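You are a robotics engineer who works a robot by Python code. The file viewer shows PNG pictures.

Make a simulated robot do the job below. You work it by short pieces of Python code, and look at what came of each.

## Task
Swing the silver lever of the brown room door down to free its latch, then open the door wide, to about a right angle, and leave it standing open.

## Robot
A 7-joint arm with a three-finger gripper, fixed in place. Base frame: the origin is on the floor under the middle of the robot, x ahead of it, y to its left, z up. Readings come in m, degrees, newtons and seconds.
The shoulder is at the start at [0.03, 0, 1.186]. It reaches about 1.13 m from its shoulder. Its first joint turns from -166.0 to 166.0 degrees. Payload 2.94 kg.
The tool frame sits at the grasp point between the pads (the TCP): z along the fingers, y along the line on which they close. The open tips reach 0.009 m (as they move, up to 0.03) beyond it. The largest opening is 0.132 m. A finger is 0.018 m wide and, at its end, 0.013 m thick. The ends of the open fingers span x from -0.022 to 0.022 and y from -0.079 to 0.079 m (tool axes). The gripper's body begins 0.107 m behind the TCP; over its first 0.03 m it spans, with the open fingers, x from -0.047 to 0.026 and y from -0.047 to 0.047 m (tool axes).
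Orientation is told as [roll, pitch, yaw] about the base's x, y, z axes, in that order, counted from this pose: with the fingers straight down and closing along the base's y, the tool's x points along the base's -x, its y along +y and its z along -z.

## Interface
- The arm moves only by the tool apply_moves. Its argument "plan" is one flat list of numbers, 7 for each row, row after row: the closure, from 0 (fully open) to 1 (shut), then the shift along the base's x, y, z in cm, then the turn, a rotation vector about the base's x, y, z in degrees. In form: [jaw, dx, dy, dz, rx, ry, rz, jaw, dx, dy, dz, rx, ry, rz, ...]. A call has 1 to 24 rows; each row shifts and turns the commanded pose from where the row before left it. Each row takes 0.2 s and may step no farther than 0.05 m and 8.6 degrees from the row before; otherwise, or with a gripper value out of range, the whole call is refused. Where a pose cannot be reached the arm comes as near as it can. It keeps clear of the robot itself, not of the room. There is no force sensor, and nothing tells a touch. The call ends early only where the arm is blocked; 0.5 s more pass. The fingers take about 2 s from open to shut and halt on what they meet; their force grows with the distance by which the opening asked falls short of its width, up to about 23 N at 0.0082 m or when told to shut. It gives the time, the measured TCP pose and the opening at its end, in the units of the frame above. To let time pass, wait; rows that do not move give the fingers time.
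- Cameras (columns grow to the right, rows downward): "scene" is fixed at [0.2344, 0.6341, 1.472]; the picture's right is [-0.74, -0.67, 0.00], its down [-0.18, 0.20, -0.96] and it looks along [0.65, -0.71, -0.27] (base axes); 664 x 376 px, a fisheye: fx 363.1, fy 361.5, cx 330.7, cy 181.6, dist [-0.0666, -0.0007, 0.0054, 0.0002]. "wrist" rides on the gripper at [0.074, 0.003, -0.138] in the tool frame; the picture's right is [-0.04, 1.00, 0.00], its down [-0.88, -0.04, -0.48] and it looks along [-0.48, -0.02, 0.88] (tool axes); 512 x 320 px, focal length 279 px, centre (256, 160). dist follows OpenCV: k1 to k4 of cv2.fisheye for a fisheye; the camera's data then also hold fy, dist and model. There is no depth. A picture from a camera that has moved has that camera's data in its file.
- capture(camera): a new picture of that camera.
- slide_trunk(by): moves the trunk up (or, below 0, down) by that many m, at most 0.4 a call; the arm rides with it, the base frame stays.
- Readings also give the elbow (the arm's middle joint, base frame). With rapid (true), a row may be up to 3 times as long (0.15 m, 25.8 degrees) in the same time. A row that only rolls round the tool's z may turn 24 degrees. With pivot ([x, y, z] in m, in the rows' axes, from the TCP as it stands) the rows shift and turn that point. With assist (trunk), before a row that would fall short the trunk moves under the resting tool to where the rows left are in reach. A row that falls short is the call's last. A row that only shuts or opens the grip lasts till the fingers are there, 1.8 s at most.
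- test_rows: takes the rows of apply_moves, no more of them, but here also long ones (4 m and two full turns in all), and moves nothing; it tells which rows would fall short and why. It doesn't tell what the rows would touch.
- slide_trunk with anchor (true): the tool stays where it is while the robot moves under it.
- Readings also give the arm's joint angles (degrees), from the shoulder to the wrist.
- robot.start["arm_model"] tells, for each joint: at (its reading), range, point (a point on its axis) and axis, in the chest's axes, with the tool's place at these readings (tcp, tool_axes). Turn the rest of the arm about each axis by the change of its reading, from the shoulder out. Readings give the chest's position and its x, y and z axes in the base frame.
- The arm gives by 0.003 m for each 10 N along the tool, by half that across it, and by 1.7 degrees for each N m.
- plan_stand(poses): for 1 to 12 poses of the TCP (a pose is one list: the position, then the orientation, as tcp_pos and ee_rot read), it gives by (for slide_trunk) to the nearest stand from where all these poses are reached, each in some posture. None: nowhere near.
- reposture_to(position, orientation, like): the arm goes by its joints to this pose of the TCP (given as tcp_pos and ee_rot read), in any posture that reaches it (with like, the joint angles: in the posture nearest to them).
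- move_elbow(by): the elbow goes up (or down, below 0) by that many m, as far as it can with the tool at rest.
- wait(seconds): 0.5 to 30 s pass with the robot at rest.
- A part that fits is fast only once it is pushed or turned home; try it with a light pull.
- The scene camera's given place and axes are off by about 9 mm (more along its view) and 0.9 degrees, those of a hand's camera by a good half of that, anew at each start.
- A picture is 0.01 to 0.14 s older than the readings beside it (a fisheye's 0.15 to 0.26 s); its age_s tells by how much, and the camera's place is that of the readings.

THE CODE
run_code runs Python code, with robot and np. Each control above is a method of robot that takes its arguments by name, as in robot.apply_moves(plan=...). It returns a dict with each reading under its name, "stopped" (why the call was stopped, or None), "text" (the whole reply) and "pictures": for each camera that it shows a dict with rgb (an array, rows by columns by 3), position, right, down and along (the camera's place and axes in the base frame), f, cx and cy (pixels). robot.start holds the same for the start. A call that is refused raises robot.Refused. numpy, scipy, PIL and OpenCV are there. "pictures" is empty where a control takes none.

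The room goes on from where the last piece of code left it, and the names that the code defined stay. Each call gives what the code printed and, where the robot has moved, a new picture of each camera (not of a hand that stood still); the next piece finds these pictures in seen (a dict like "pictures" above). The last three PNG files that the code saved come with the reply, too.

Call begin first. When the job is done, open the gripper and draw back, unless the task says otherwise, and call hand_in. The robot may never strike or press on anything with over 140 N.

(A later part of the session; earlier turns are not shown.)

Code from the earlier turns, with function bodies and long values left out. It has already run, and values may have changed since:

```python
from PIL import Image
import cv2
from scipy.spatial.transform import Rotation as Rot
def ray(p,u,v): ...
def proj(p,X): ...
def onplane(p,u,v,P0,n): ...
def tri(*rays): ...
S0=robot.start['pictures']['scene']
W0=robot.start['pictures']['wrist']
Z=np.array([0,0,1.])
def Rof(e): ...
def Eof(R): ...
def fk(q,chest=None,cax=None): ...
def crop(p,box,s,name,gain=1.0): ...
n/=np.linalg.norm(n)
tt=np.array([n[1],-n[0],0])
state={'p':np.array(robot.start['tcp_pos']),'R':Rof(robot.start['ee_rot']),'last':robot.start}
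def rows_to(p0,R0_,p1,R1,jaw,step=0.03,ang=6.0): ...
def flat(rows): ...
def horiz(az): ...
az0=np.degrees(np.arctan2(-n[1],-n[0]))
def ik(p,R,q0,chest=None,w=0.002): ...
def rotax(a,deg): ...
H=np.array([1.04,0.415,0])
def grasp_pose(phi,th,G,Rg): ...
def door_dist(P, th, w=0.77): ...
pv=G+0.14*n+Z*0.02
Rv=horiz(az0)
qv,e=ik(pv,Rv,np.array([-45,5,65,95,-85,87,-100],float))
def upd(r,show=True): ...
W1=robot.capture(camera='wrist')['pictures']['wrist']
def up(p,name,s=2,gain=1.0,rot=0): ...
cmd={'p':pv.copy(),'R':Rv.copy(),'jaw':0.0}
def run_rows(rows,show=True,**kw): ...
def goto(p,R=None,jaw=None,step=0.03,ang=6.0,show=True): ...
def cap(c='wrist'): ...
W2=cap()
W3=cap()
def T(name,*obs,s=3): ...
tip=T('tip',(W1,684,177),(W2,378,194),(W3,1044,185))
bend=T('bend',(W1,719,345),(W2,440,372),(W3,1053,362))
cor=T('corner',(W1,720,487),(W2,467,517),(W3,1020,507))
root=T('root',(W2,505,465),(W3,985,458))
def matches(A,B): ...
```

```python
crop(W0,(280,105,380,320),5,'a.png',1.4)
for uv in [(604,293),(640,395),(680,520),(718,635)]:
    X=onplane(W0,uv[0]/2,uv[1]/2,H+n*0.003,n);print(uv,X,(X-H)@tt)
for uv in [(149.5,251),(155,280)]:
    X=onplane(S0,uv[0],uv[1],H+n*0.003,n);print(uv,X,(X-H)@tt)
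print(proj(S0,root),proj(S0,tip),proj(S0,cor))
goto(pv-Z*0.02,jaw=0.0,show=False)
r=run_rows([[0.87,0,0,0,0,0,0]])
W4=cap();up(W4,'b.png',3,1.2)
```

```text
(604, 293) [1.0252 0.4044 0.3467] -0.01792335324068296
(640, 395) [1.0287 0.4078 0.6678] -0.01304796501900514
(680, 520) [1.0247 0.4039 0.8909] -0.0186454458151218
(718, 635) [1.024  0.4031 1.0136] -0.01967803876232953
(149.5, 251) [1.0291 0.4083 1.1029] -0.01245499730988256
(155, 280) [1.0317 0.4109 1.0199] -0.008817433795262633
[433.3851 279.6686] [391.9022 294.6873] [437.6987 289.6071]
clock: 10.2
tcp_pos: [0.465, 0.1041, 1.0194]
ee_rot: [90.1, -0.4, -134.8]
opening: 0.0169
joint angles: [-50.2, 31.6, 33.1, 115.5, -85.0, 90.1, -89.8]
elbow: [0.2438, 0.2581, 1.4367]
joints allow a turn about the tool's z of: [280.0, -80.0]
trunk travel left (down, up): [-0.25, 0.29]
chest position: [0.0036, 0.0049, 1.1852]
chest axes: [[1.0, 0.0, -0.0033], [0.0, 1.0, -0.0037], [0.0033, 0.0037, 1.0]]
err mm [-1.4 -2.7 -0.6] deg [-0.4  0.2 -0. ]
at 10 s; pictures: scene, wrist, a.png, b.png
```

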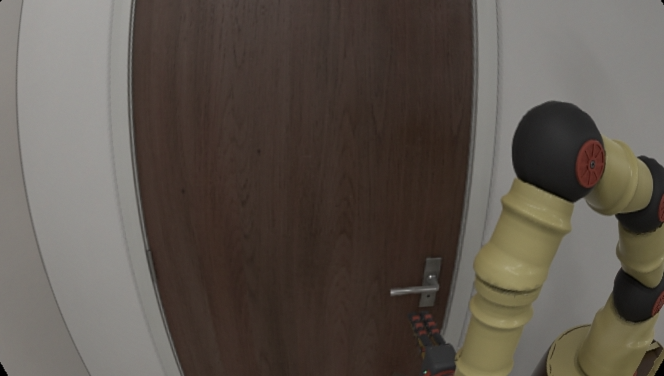

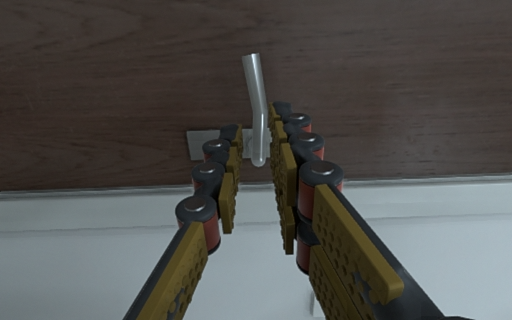

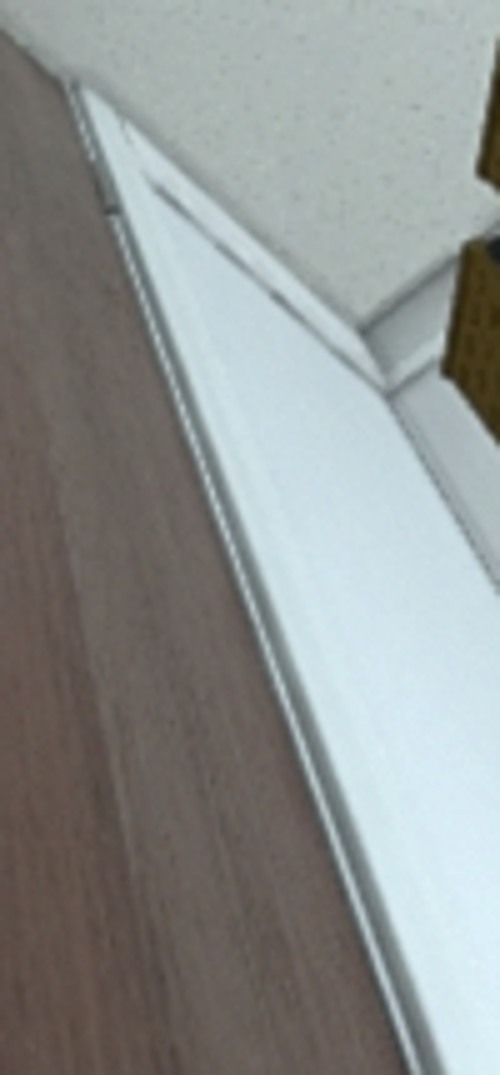

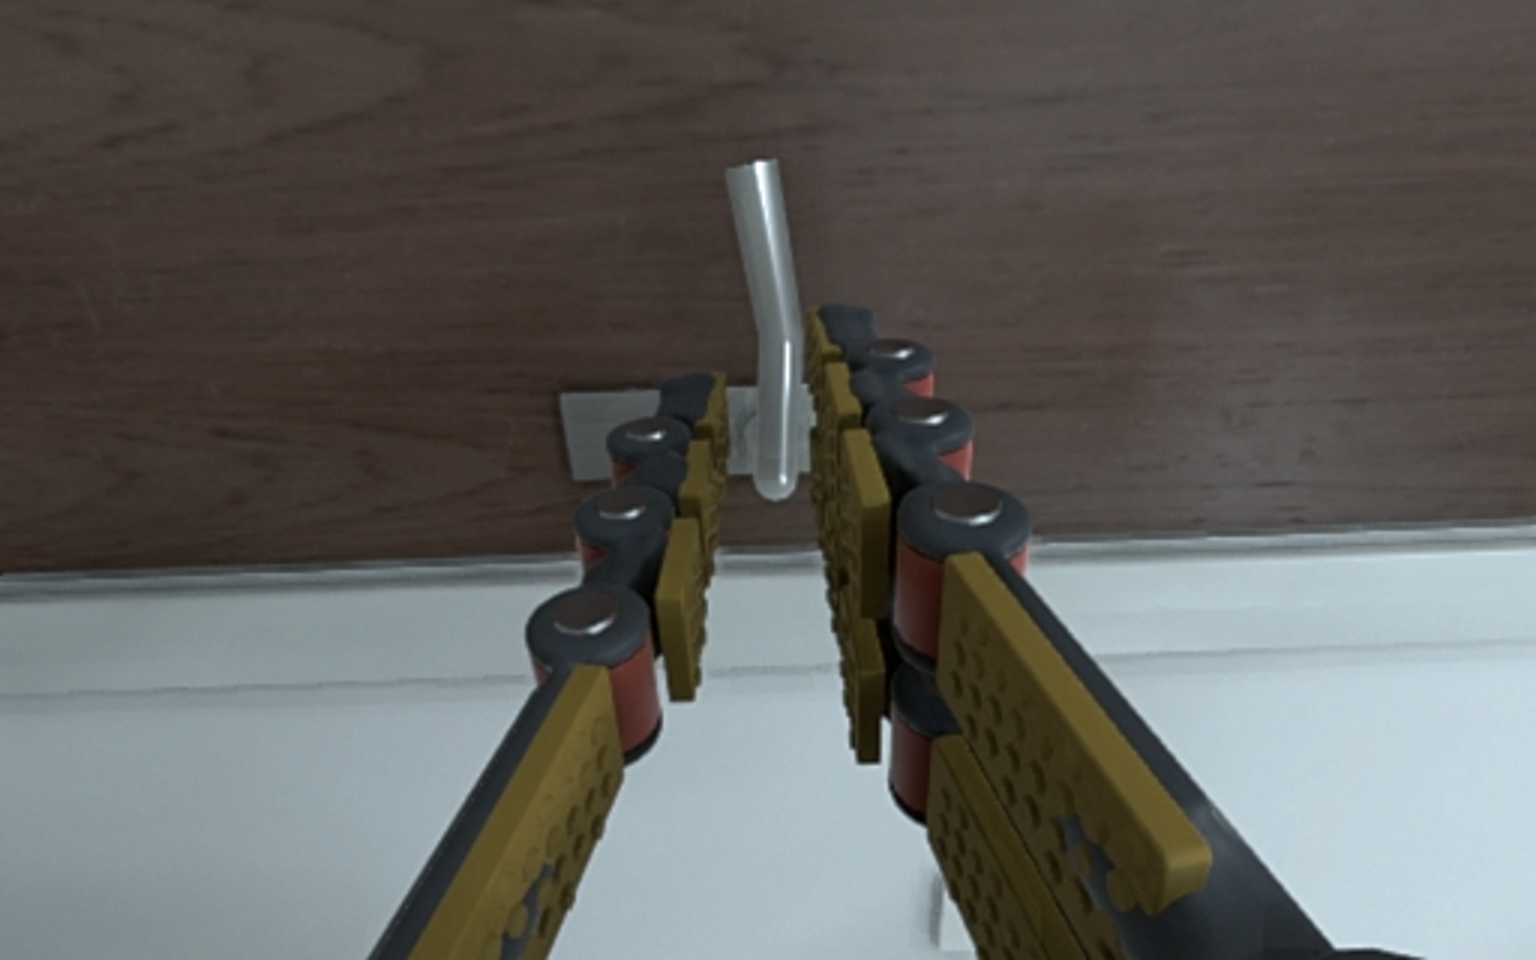

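```python
Hold=H.copy()
Piv=Hold+tt*(-0.7015)+n*0.053+Z*1.018
G=Hold+tt*(-0.619)+n*0.047+Z*1.0193
H=np.array([1.028,0.411,0])
Rg=rotax(n,7)@horiz(az0)
run_rows([[0.55,0,0,0,0,0,0]],show=False)
goto(G+n*0.05,Rg,step=0.02)
W5=cap();up(W5,'a.png',3,1.2)
for X in (tip,bend,cor): print(proj(W5,X)*3)
```

```text
clock: 12.9
tcp_pos: [0.5347, 0.0451, 1.0173]
ee_rot: [89.8, -7.0, -134.8]
opening: 0.0592
joint angles: [-36.5, 32.6, 31.7, 115.0, -98.5, 89.7, -97.4]
elbow: [0.3039, 0.2034, 1.4335]
joints allow a turn about the tool's z of: [290.0, -70.0]
trunk travel left (down, up): [-0.25, 0.29]
chest position: [0.0054, 0.0039, 1.1843]
chest axes: [[1.0, 0.0001, -0.0043], [-0.0001, 1.0, -0.0028], [0.0043, 0.0028, 1.0]]
err mm [-0.6  1.4 -2. ] deg [ 0.1  0.1 -0.1]
[774.4862 252.9971]
[787.6384 483.4915]
[755.5965 653.2924]
at 13 s; pictures: scene, wrist, a.png
```

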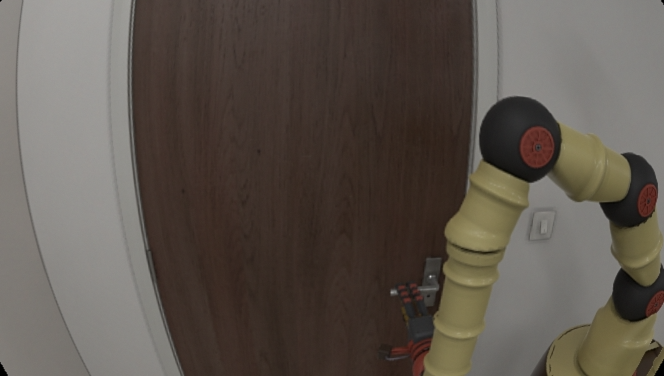

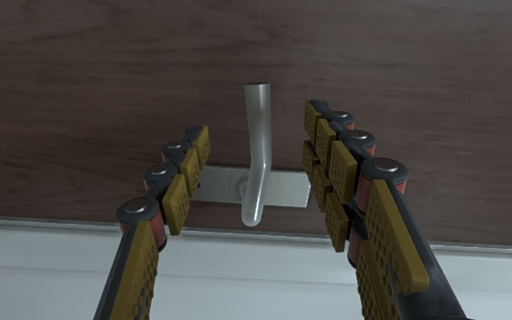

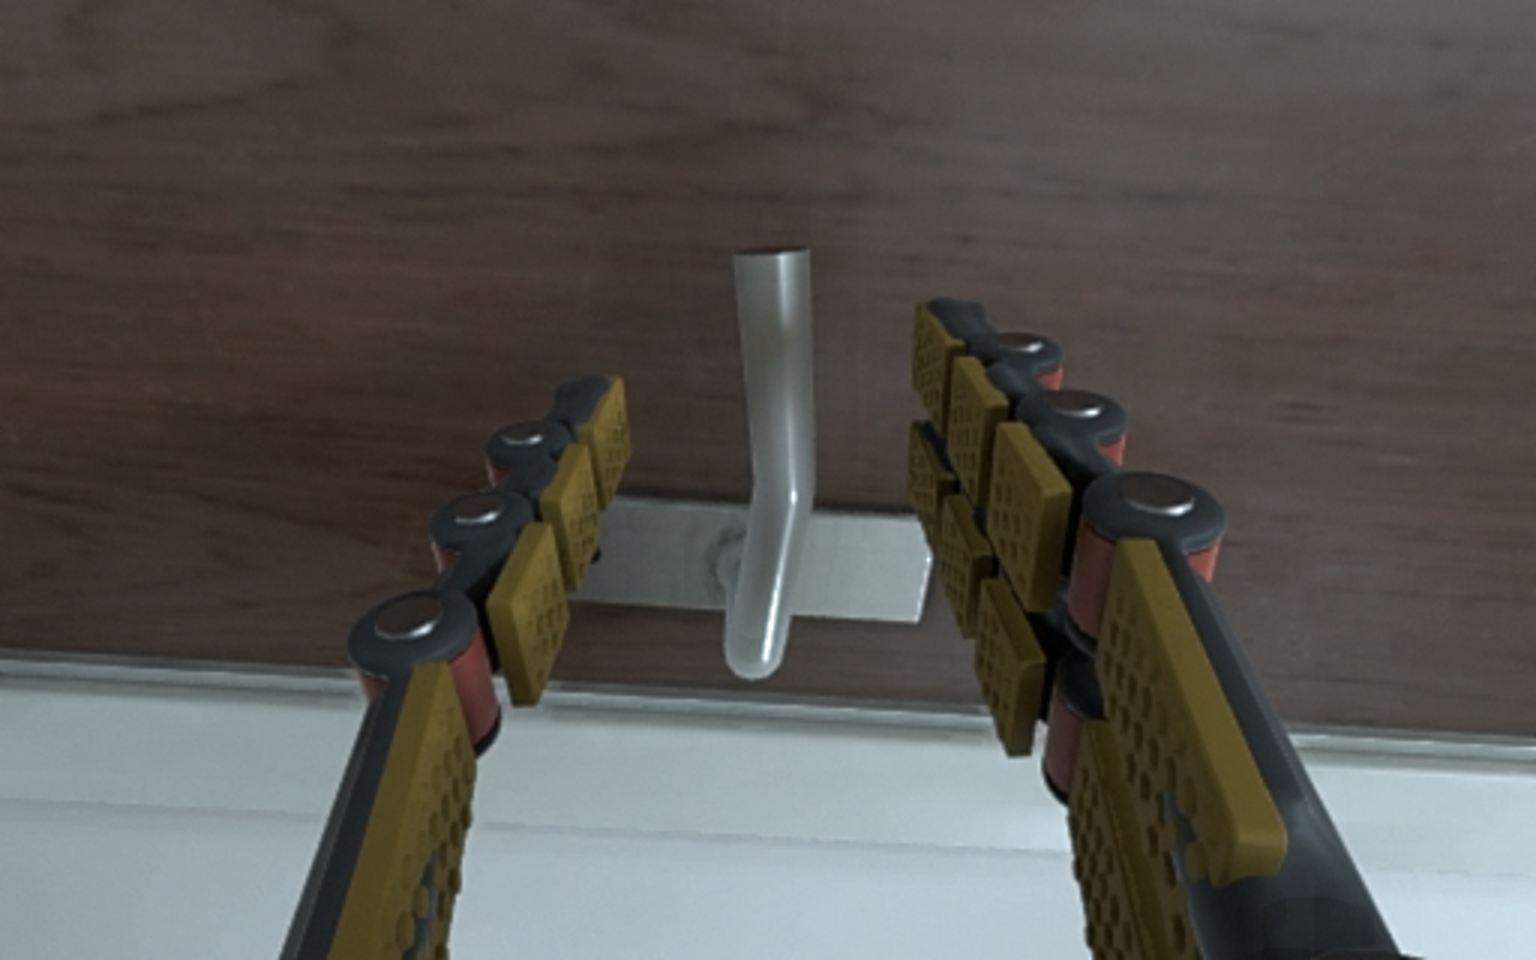

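```python
goto(G,Rg,step=0.01)
W6=cap();up(W6,'a.png',2,1.2)
run_rows([[1,0,0,0,0,0,0],[1,0,0,0,0,0,0]])
W7=cap();up(W7,'b.png',2,1.2)
```

```text
clock: 14.4
tcp_pos: [0.5727, 0.0084, 1.0182]
ee_rot: [89.8, -6.9, -134.8]
opening: 0.0592
joint angles: [-29.3, 33.1, 31.1, 113.6, -105.8, 89.3, -98.8]
elbow: [0.3295, 0.1634, 1.4348]
joints allow a turn about the tool's z of: [290.0, -70.0]
trunk travel left (down, up): [-0.25, 0.29]
chest position: [0.0057, 0.0036, 1.1843]
chest axes: [[1.0, 0.0, -0.0045], [0.0, 1.0, -0.0025], [0.0045, 0.0025, 1.0]]
err mm [ 1.9 -0.1 -1.1] deg [ 0.2  0.1 -0.1]
clock: 16.2
tcp_pos: [0.5724, 0.0087, 1.0194]
ee_rot: [89.9, -7.8, -134.9]
opening: 0.015
joint angles: [-29.3, 33.1, 30.9, 113.7, -105.8, 89.4, -99.6]
elbow: [0.3284, 0.1669, 1.4354]
joints allow a turn about the tool's z of: [290.0, -70.0]
trunk travel left (down, up): [-0.25, 0.29]
chest position: [0.0052, 0.0039, 1.1843]
chest axes: [[1.0, 0.0, -0.004], [0.0, 1.0, -0.0028], [0.004, 0.0028, 1.0]]
err mm [1.6 0.2 0.1] deg [-0.5  0.6 -0.2]
at 16 s; pictures: scene, wrist, a.png, b.png
```

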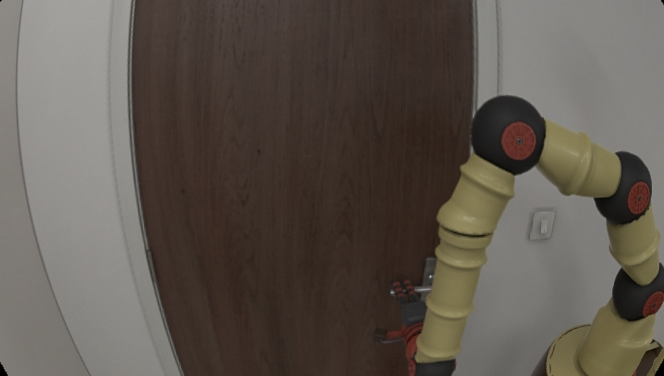

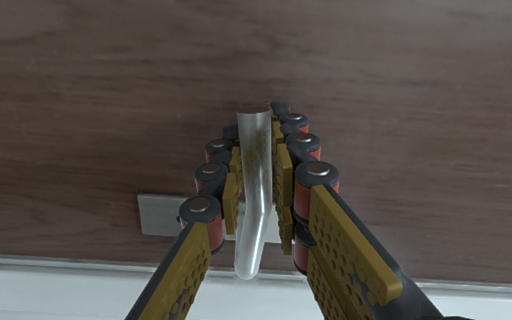

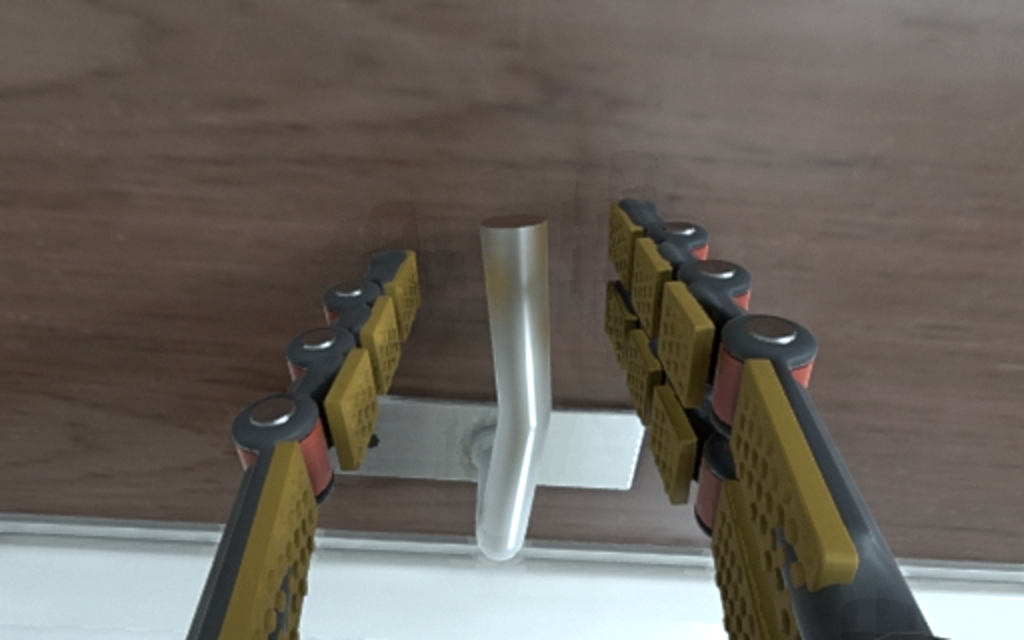

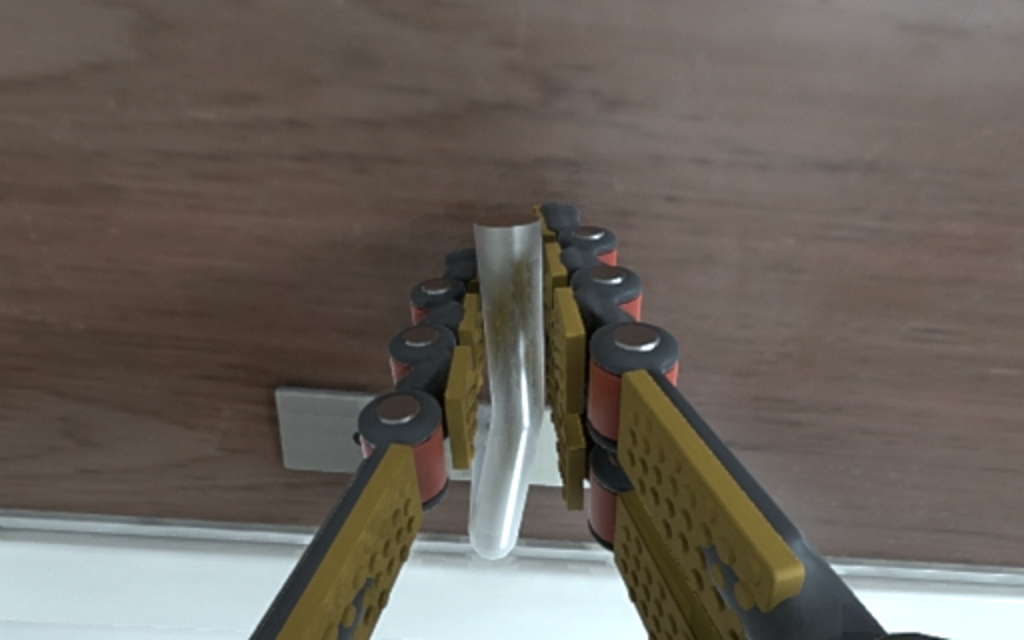

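```python
cur={'phi':0.,'th':0.}
def arc(phi,th,dphi=2.5,dth=0.6,show=True):
    N=int(max(1,np.ceil(abs(phi-cur['phi'])/dphi),np.ceil(abs(th-cur['th'])/dth)))
    rows=[];p,R=cmd['p'].copy(),cmd['R'].copy()
    for k in range(1,N+1):
        p1,R1=grasp_pose(cur['phi']+(phi-cur['phi'])*k/N,cur['th']+(th-cur['th'])*k/N,G,Rg)
        rows.append([cmd['jaw'],*((p1-p)*100),*Rot.from_matrix(R1@R.T).as_rotvec(degrees=True)]);p,R=p1,R1
    r=run_rows(rows,False);cur['phi']=phi;cur['th']=th
    e=cmd['R'].T@(state['p']-cmd['p'])*1000;er=cmd['R'].T@Rot.from_matrix(state['R']@cmd['R'].T).as_rotvec(degrees=True)
    print('phi',phi,'th',th,'tool err mm',e.round(1),'deg',er.round(1),'open',r['opening'],r['joint angles'],r['stopped'])
    return r,e,er
for ph in (10,20,30):
    r,e,er=arc(ph,0)
    if r['stopped'] or np.linalg.norm(e)>9: break
W8=cap();up(W8,'a.png',2,1.2)
```

```text
phi 10 th 0 tool err mm [ 0.4 -0.2 -0.5] deg [ 0.2 -0.2  0.1] open 0.015 [-29.4, 35.4, 30.6, 113.3, -105.5, 89.8, -107.3] None
phi 20 th 0 tool err mm [ 0.4  1.  -2.1] deg [ 0.1 -0.2  0.3] open 0.015 [-29.3, 37.7, 30.3, 113.1, -105.7, 90.3, -115.3] None
phi 30 th 0 tool err mm [2.  0.1 1.5] deg [ 0.1 -0.2  0.2] open 0.015 [-29.0, 39.9, 30.0, 113.1, -106.0, 90.9, -123.5] None
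at 20 s; pictures: scene, wrist, a.png
```

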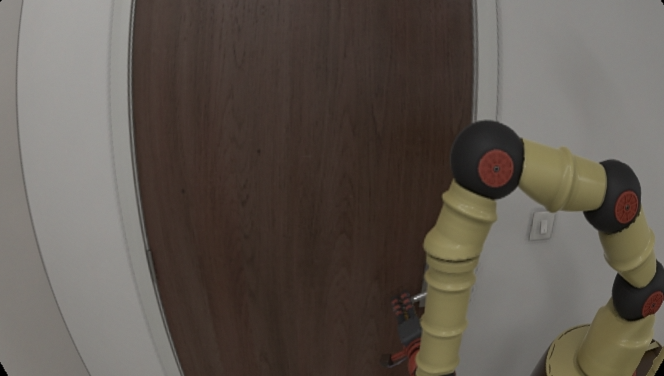

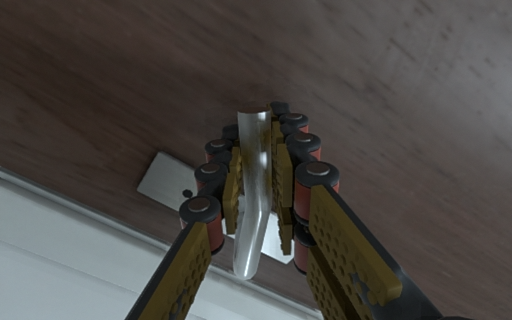

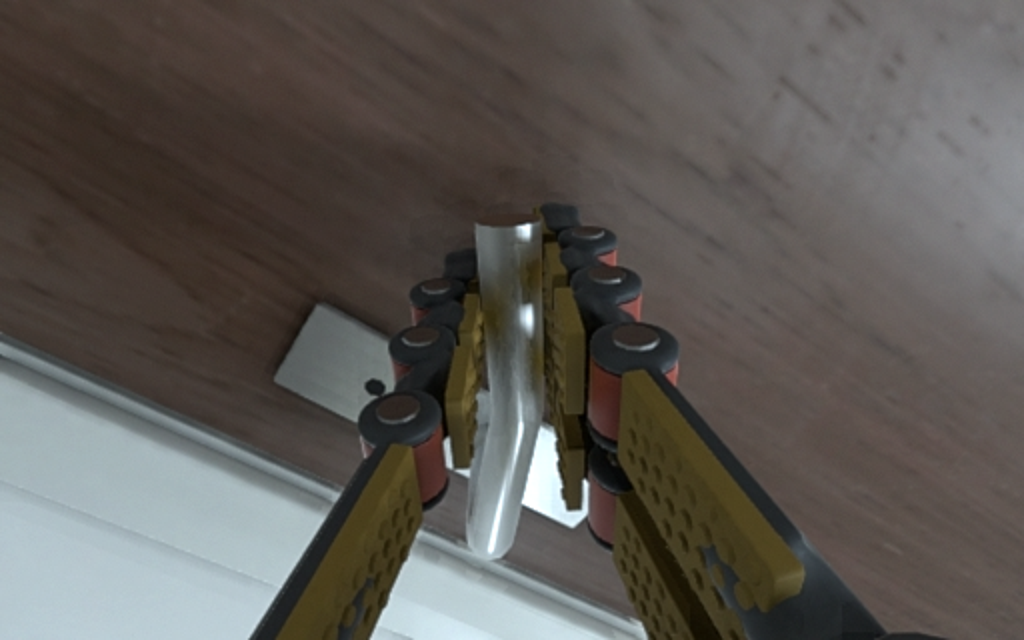

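```python
for ph in (34,38,42,46):
    r,e,er=arc(ph,0,dphi=2)
    if r['stopped'] or e[1]>2.8 or abs(er[2])>1.2: break
W9=cap();up(W9,'a.png',2,1.2)
```

```text
phi 34 th 0 tool err mm [1.  0.5 1.7] deg [-0.   0.   0.4] open 0.015 [-28.7, 40.6, 30.0, 113.2, -106.4, 91.1, -126.6] None
phi 38 th 0 tool err mm [ 1.2 -0.4  0. ] deg [ 0.1 -0.   0.5] open 0.015 [-28.7, 41.4, 29.9, 113.3, -106.4, 91.3, -129.8] None
phi 42 th 0 tool err mm [1.2 0.4 0.8] deg [ 0.1 -0.1  0.9] open 0.015 [-28.7, 42.1, 29.8, 113.4, -106.3, 91.6, -132.7] None
phi 46 th 0 tool err mm [0.5 5.8 0.9] deg [-0.6 -0.3  1.9] open 0.0159 [-28.3, 42.6, 29.7, 113.5, -107.0, 92.2, -135.2] None
at 23 s; pictures: scene, wrist, a.png
```

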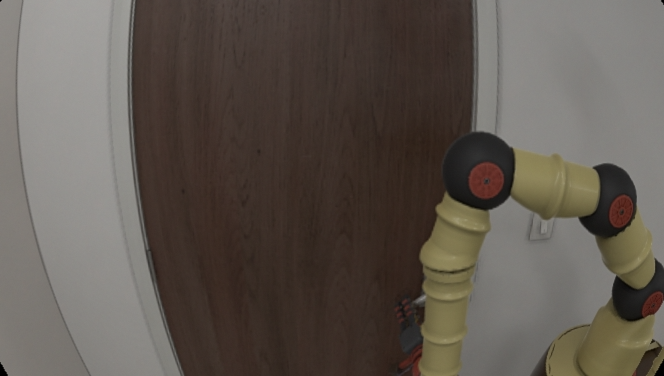

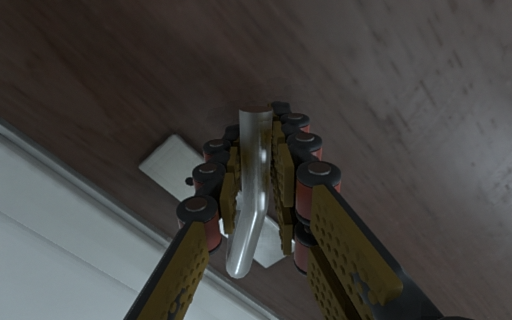

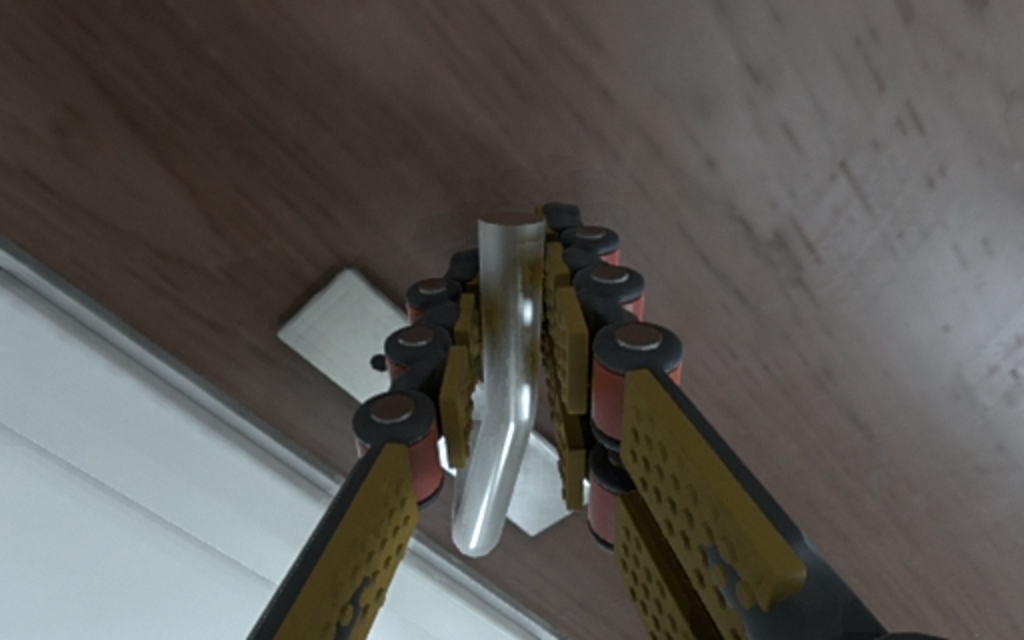

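```python
arc(42,0,dphi=2)
r,e,er=arc(42,0.6,dth=0.2)
if e[2]<5: r,e,er=arc(42,1.5,dth=0.3)
W10=cap();up(W10,'a.png',2,1.2)
```

```text
phi 42 th 0 tool err mm [1.5 0.1 0.3] deg [-0.   0.   0.3] open 0.015 [-28.5, 42.1, 29.9, 113.5, -106.7, 91.7, -133.1] None
phi 42 th 0.6 tool err mm [1.  1.1 0.3] deg [-0.2 -0.   0.3] open 0.015 [-29.6, 42.2, 29.8, 113.3, -105.1, 91.6, -133.2] None
phi 42 th 1.5 tool err mm [1.3 0.5 0.2] deg [-0.1  0.   0.2] open 0.015 [-31.1, 42.3, 29.7, 113.1, -102.7, 91.3, -133.4] None
at 26 s; pictures: scene, wrist, a.png
```

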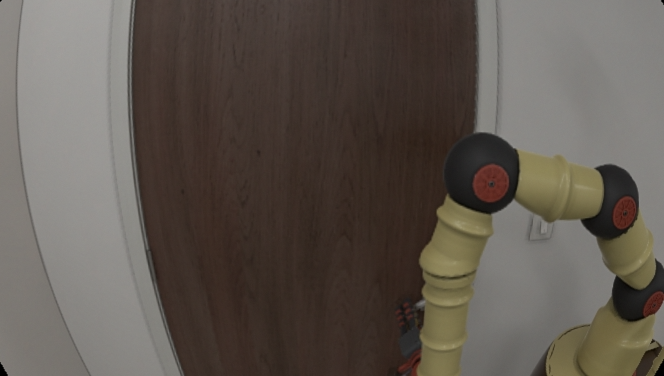

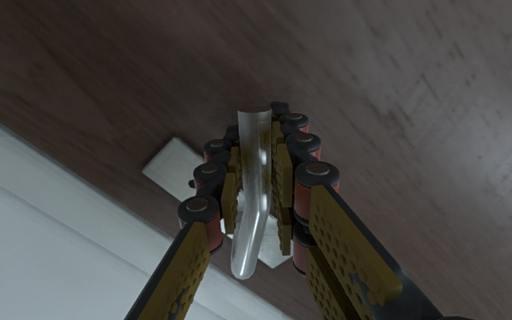

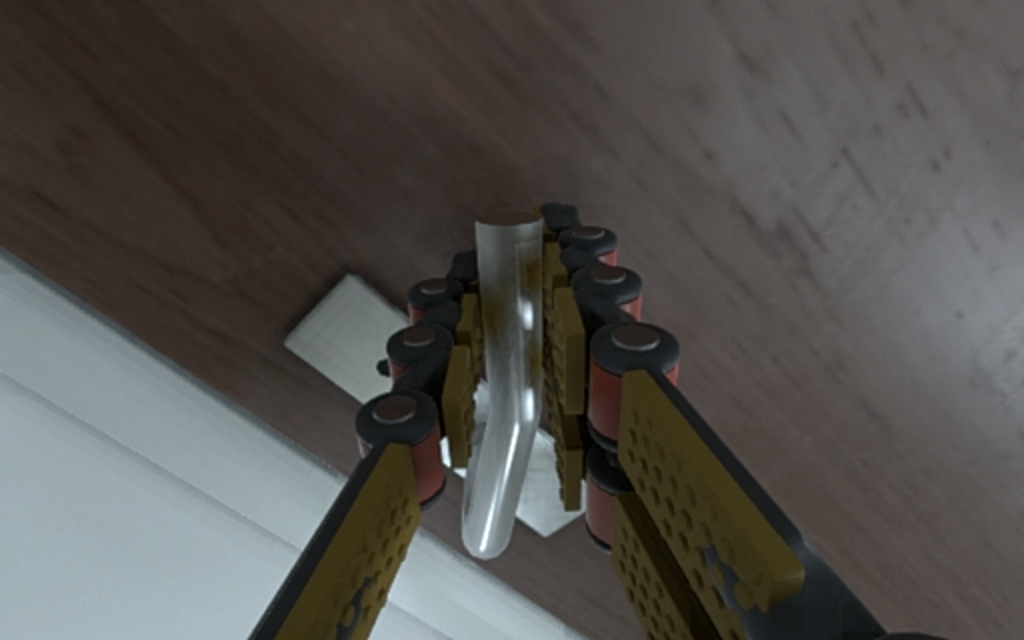

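```python
arc(41,8,dth=0.5)
arc(0,8,dphi=3)
W11=cap();up(W11,'a.png',2,1.2)
```

```text
phi 41 th 8 tool err mm [0.6 0.1 0.7] deg [-0.2  0.1  0.1] open 0.015 [-41.6, 43.3, 27.9, 109.9, -85.7, 89.9, -136.4] None
phi 0 th 8 tool err mm [ 1.7  0.9 -0.1] deg [ 0.1 -0.  -0.8] open 0.015 [-41.5, 34.7, 29.4, 109.8, -85.7, 90.4, -103.6] None
at 32 s; pictures: scene, wrist, a.png
```

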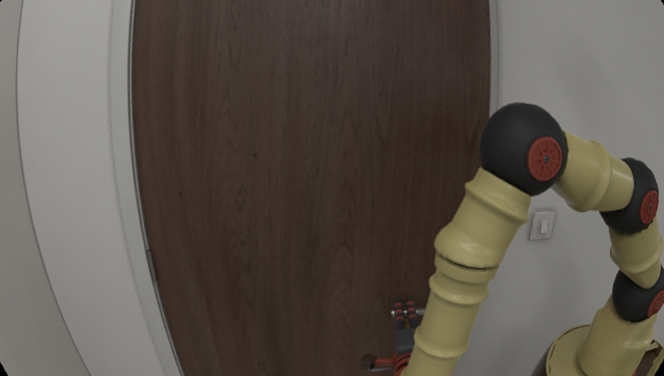

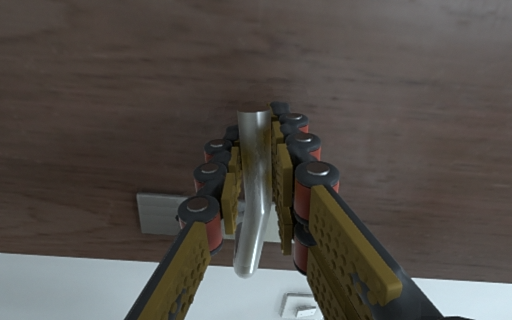

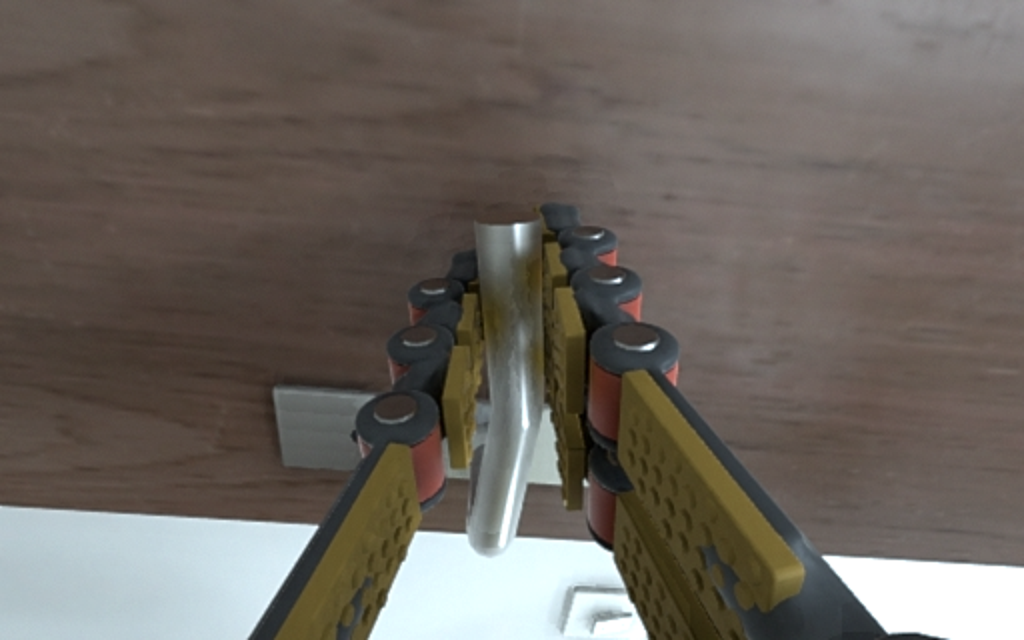

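```python
for th in (13,18,22):
    r,e,er=arc(1,th,dth=0.6)
    P,_=fk(r['joint angles'],r['chest position'],r['chest axes']);print(door_dist(P,th,0.76).round(2))
    if r['stopped'] or np.linalg.norm(e)>6: break
W12=cap();up(W12,'a.png',2,1.2)
```

```text
phi 1 th 13 tool err mm [ 3.1  1.3 -0.6] deg [ 0.2  0.1 -0.1] open 0.015 [-47.5, 37.1, 27.4, 105.4, -75.0, 92.4, -107.5] None
[0.36 0.28 0.26 0.28 0.3  0.24 0.04]
phi 1 th 18 tool err mm [2.7 1.8 0.1] deg [-0.1  0.1 -0.1] open 0.015 [-52.3, 40.3, 25.0, 99.8, -65.7, 96.2, -111.3] None
[0.33 0.24 0.22 0.25 0.28 0.24 0.04]
phi 1 th 22 tool err mm [ 2.5  1.4 -2.3] deg [ 0.1 -0.  -0.4] open 0.015 [-55.2, 43.5, 22.8, 94.5, -59.4, 99.9, -114.4] None
[0.32 0.21 0.18 0.22 0.26 0.24 0.04]
at 38 s; pictures: scene, wrist, a.png
```

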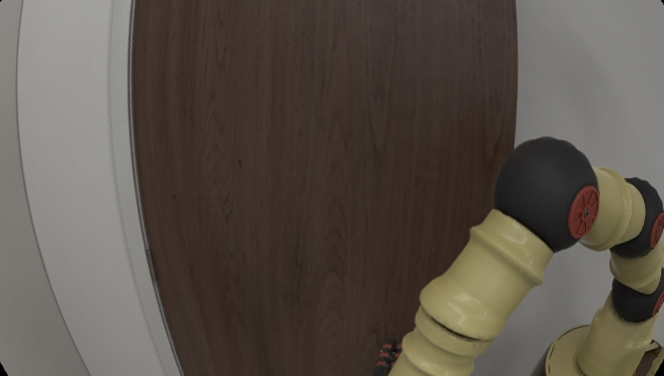

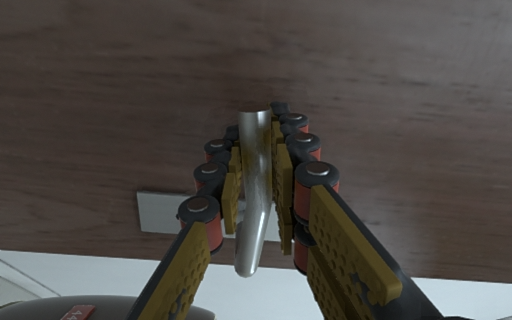

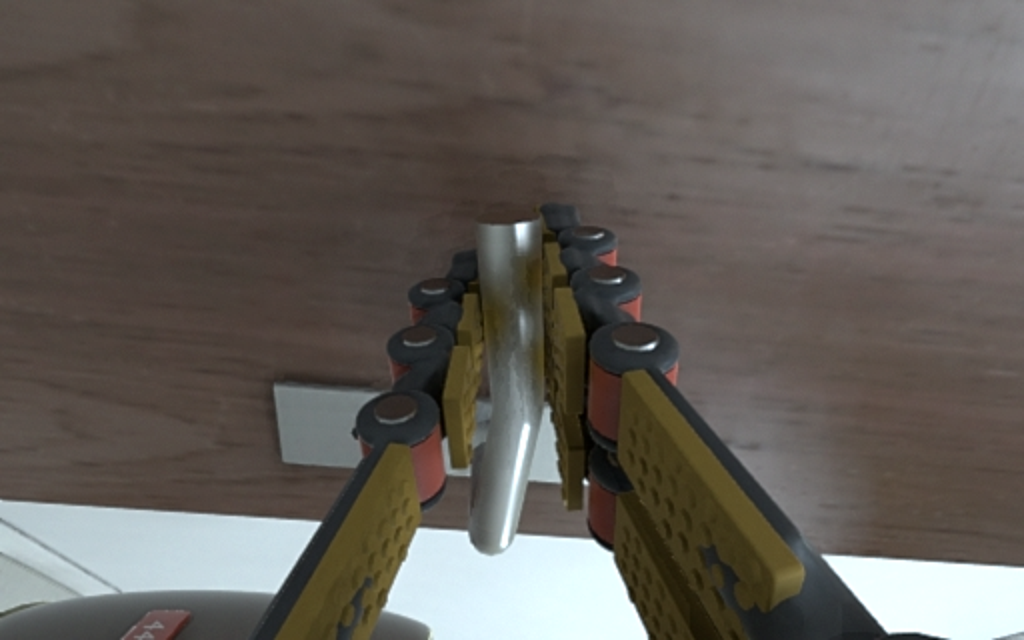

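```python
L=state['last']
for psi in (30,40,50):
    Rg2=Rg@rotax([0,1,0],psi);G2=G+n*0.006
    q=np.array(L['joint angles']);print('psi',psi,np.degrees(np.arctan2(Rg2[1,2],Rg2[0,2])))
    for th in (22,30,35,40,45,50,55):
        q,e=ik(*grasp_pose(1,th,G2,Rg2),q,L['chest position']);P,_=fk(q,L['chest position']);print('  ',th,q.round(0),round(e,3),door_dist(P,th,0.76).round(2))
```

```text
psi 30 -14.942152433611941
   22 [ -61.   33.   30.  111.  -82.   87. -103.] 0.0 [0.32 0.24 0.21 0.23 0.26 0.22 0.05]
   30 [ -67.   40.   24.   99.  -68.   92. -113.] 0.0 [0.32 0.22 0.16 0.17 0.22 0.22 0.05]
   35 [ -68.   46.   20.   89.  -62.   98. -119.] 0.0 [0.35 0.21 0.13 0.14 0.18 0.22 0.05]
   40 [ -69.   53.   15.   78.  -58.  104. -124.] 0.0 [0.39 0.22 0.1  0.1  0.15 0.22 0.05]
   45 [ -70.   63.   10.   66.  -56.  112. -131.] 0.0 [0.44 0.25 0.09 0.08 0.11 0.22 0.05]
   50 [ -70.   77.  -10.   64.  -55.  115. -135.] 0.023 [0.49 0.28 0.09 0.06 0.07 0.2  0.04]
   55 [ -70.   80.  -11.   55.  -55.  115. -139.] 0.066 [0.55 0.33 0.12 0.05 0.05 0.17 0.02]
psi 40 -4.967820955820168
   22 [-61.  29.  32. 117. -91.  85. -98.] 0.0 [0.32 0.25 0.21 0.23 0.25 0.2  0.05]
   30 [ -68.   36.   26.  105.  -76.   88. -109.] 0.0 [0.32 0.23 0.17 0.18 0.21 0.2  0.05]
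   35 [ -70.   42.   22.   96.  -69.   92. -115.] 0.0 [0.35 0.23 0.14 0.14 0.18 0.2  0.05]
   40 [ -71.   49.   18.   85.  -64.   97. -121.] 0.0 [0.39 0.24 0.12 0.12 0.15 0.2  0.05]
   45 [ -72.   57.   13.   73.  -61.  104. -128.] 0.0 [0.44 0.26 0.11 0.1  0.12 0.2  0.05]
   50 [ -72.   67.    7.   59.  -60.  112. -136.] 0.0 [0.49 0.29 0.1  0.08 0.09 0.2  0.05]
   55 [ -71.   82.  -10.   54.  -60.  115. -142.] 0.026 [0.55 0.33 0.12 0.06 0.06 0.18 0.04]
psi 50 5.031904815461612
   22 [ -60.   26.   34.  123. -103.   85.  -92.] 0.0 [0.32 0.25 0.21 0.22 0.23 0.17 0.05]
   30 [ -69.   32.   28.  111.  -85.   85. -103.] 0.0 [0.32 0.24 0.17 0.18 0.2  0.17 0.05]
   35 [ -72.   38.   24.  102.  -77.   87. -111.] 0.0 [0.35 0.24 0.15 0.15 0.18 0.17 0.05]
   40 [ -73.   44.   20.   93.  -71.   91. -118.] 0.0 [0.39 0.25 0.13 0.13 0.15 0.17 0.05]
   45 [ -73.   52.   15.   81.  -67.   97. -124.] 0.0 [0.44 0.27 0.12 0.11 0.12 0.17 0.05]
   50 [ -73.   61.   10.   68.  -64.  103. -132.] 0.0 [0.49 0.3  0.12 0.09 0.1  0.17 0.05]
   55 [ -73.   74.    3.   50.  -64.  112. -141.] 0.0 [0.55 0.34 0.13 0.08 0.08 0.17 0.05]
at 38 s; pictures: none, as the robot has not moved
```

```python
run_rows([[0.65,0,0,0,0,0,0],[0.65,0,0,0,0,0,0]],show=False)
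G=G+n*0.006-tt*0.002; Rg=Rg@rotax([0,1,0],40)
cur['phi']=0.5
p,R=grasp_pose(0.5,22,G,Rg)
goto(p,None,show=False)
goto(p,R,ang=3)
W13=cap();up(W13,'a.png',2,1.2)
```

```text
clock: 43.0
tcp_pos: [0.4486, 0.2133, 1.018]
ee_rot: [85.2, -5.8, -116.6]
opening: 0.0456
joint angles: [-61.7, 28.3, 32.6, 117.2, -91.1, 85.2, -97.4]
elbow: [0.1818, 0.2832, 1.4552]
joints allow a turn about the tool's z of: [290.0, -70.0]
trunk travel left (down, up): [-0.25, 0.29]
chest position: [0.003, 0.0048, 1.1843]
chest axes: [[1.0, 0.0, -0.0027], [0.0, 1.0, -0.0041], [0.0027, 0.0041, 1.0]]
err mm [-0.5 -0.5 -0.6] deg [-0.1 -0.  -0.1]
at 43 s; pictures: scene, wrist, a.png
```

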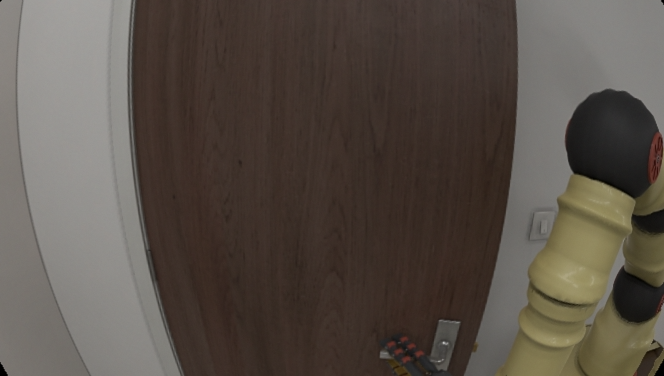

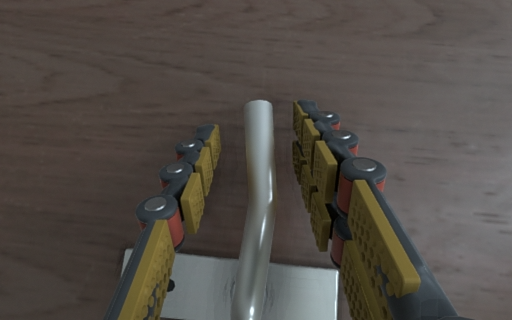

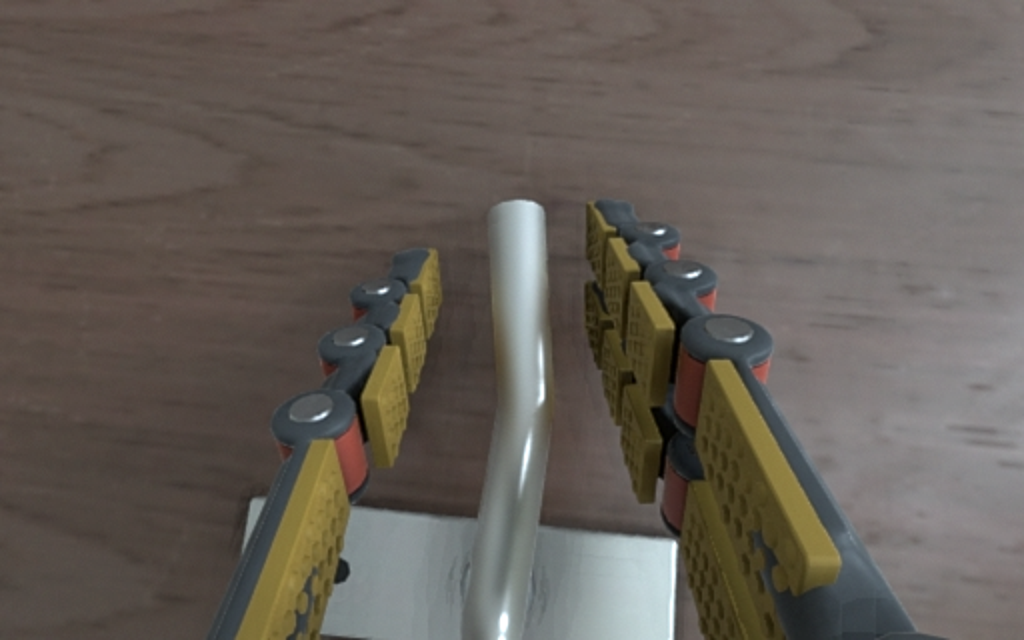

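```python
run_rows([[1,0,0,0,0,0,0],[1,0,0,0,0,0,0]],show=False)
print(state['last']['opening'])
for th in (27,32,36,39):
    r,e,er=arc(1,th,dth=0.6)
    P,_=fk(r['joint angles'],r['chest position'],r['chest axes']);dd=door_dist(P,th,0.76);print(dd.round(3))
    if r['stopped'] or np.linalg.norm(e)>6 or dd[:5].min()<0.12: break
W14=cap();up(W14,'a.png',2,1.2)
```

```text
0.0154
phi 1 th 27 tool err mm [ 0.5 -0.6 -0.9] deg [ 0.7 -0.4 -0.5] open 0.0154 [-66.3, 32.1, 28.7, 110.0, -80.5, 85.7, -105.5] None
[0.322 0.242 0.189 0.2   0.227 0.199 0.047]
phi 1 th 32 tool err mm [-0.  -0.5 -0.6] deg [ 0.4 -0.4 -0.8] open 0.0155 [-69.2, 37.0, 25.0, 101.7, -72.5, 89.1, -112.2] None
[0.333 0.234 0.163 0.168 0.2   0.199 0.046]
phi 1 th 36 tool err mm [-0.6  0.4 -1.3] deg [ 0.5 -0.6 -0.3] open 0.0154 [-70.8, 42.0, 21.8, 93.8, -67.2, 93.2, -116.9] None
[0.356 0.233 0.143 0.144 0.178 0.2   0.047]
phi 1 th 39 tool err mm [ 0.1 -0.6 -0.8] deg [ 0.4 -0.4 -0.5] open 0.0154 [-71.3, 45.9, 19.4, 87.8, -64.4, 96.3, -120.7] None
[0.379 0.24  0.13  0.13  0.159 0.198 0.046]
at 52 s; pictures: scene, wrist, a.png
```

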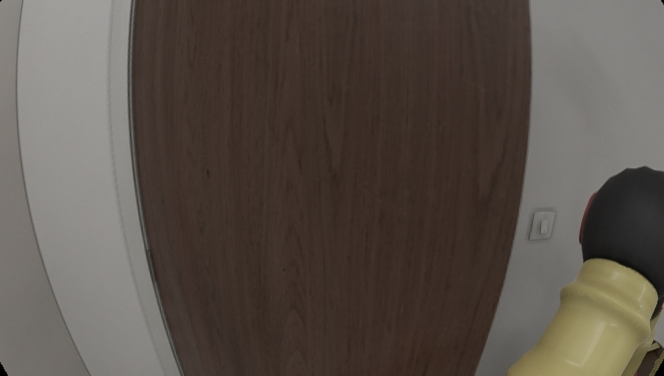

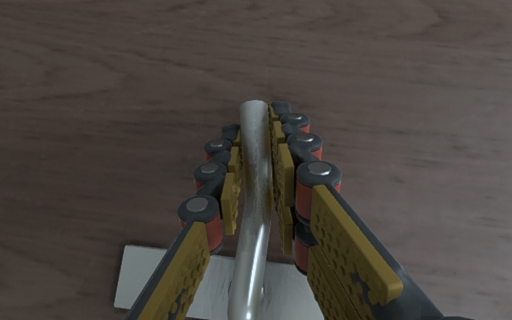

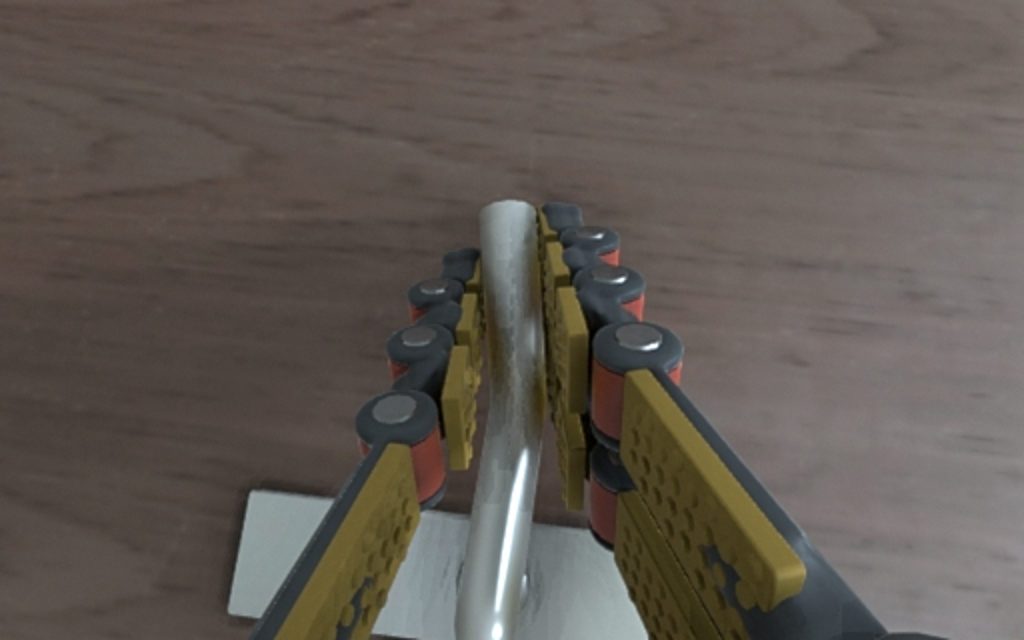

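```python
arc(0,39)
run_rows([[0.6,0,0,0,0,0,0],[0.6,0,0,0,0,0,0]],show=False)
m39=rotax(Z,-39)@n;u39=rotax(Z,-39)@(-tt)
zt=cmd['R'][:,2].copy()
goto(cmd['p']-0.05*zt+0.02*m39,step=0.012,show=False)
rows=rows_to(cmd['p'],cmd['R'],np.array([0.20,0.43,1.08]),horiz(-15),0.6,step=0.02,ang=3)
print(robot.test_rows(plan=flat(rows))['text'])
def sim(rows,th,q=None,verbose=True):
    L=state['last'];q=np.array(L['joint angles']) if q is None else q;p=cmd['p'].copy();R=cmd['R'].copy();out=[]
    for row in rows:
        p=p+np.array(row[1:4])/100;R=Rot.from_rotvec(row[4:],degrees=True).as_matrix()@R
        q,e=ik(p,R,q,L['chest position']);P,_=fk(q,L['chest position'])
        if verbose: print(q.round(0),round(e,3),door_dist(P,th,0.76).round(2),'wall %.2f'%((P-H)@n).min())
    return q
sim(rows,39)
```

```text
phi 0 th 39 tool err mm [-0.8  1.1 -1.5] deg [ 0.3 -0.4 -0.5] open 0.0154 [-71.4, 46.0, 19.5, 87.7, -64.6, 96.8, -119.8] None
would fall short: row 4, 5, 6, 7, 8, 9, 10 (row 4: the arm would meet the robot's body; short by 0.013 m and 2.0 degrees; no clear posture reaches the last pose from here; with assist the robot looks for a place from which the rows are in reach)
[ -78.   48.   18.   84.  -63.  100. -121.] 0.0 [0.38 0.25 0.17 0.17 0.21 0.25 0.11] wall 0.42
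[ -80.   46.   19.   87.  -63.   99. -119.] 0.0 [0.38 0.26 0.19 0.19 0.22 0.25 0.11] wall 0.42
[ -82.   44.   20.   89.  -64.   99. -117.] 0.0 [0.38 0.26 0.2  0.2  0.23 0.25 0.11] wall 0.42
[ -85.   42.   21.   92.  -64.   98. -115.] 0.0 [0.38 0.27 0.21 0.22 0.24 0.25 0.11] wall 0.42
[ -87.   40.   22.   94.  -65.   98. -114.] 0.0 [0.38 0.28 0.23 0.23 0.26 0.26 0.11] wall 0.42
[ -89.   39.   22.   97.  -65.   98. -112.] 0.0 [0.38 0.29 0.24 0.24 0.27 0.27 0.11] wall 0.42
[ -92.   37.   23.   99.  -65.   97. -111.] 0.0 [0.38 0.3  0.26 0.26 0.28 0.27 0.11] wall 0.42
[ -94.   36.   24.  101.  -66.   97. -109.] 0.0 [0.38 0.3  0.27 0.27 0.3  0.28 0.11] wall 0.42
[ -97.   34.   24.  102.  -66.   97. -108.] 0.0 [0.38 0.31 0.28 0.29 0.31 0.29 0.12] wall 0.42
[-100.   33.   25.  104.  -66.   98. -107.] 0.0 [0.38 0.32 0.3  0.3  0.33 0.3  0.12] wall 0.42
at 56 s; pictures: scene, wrist
```

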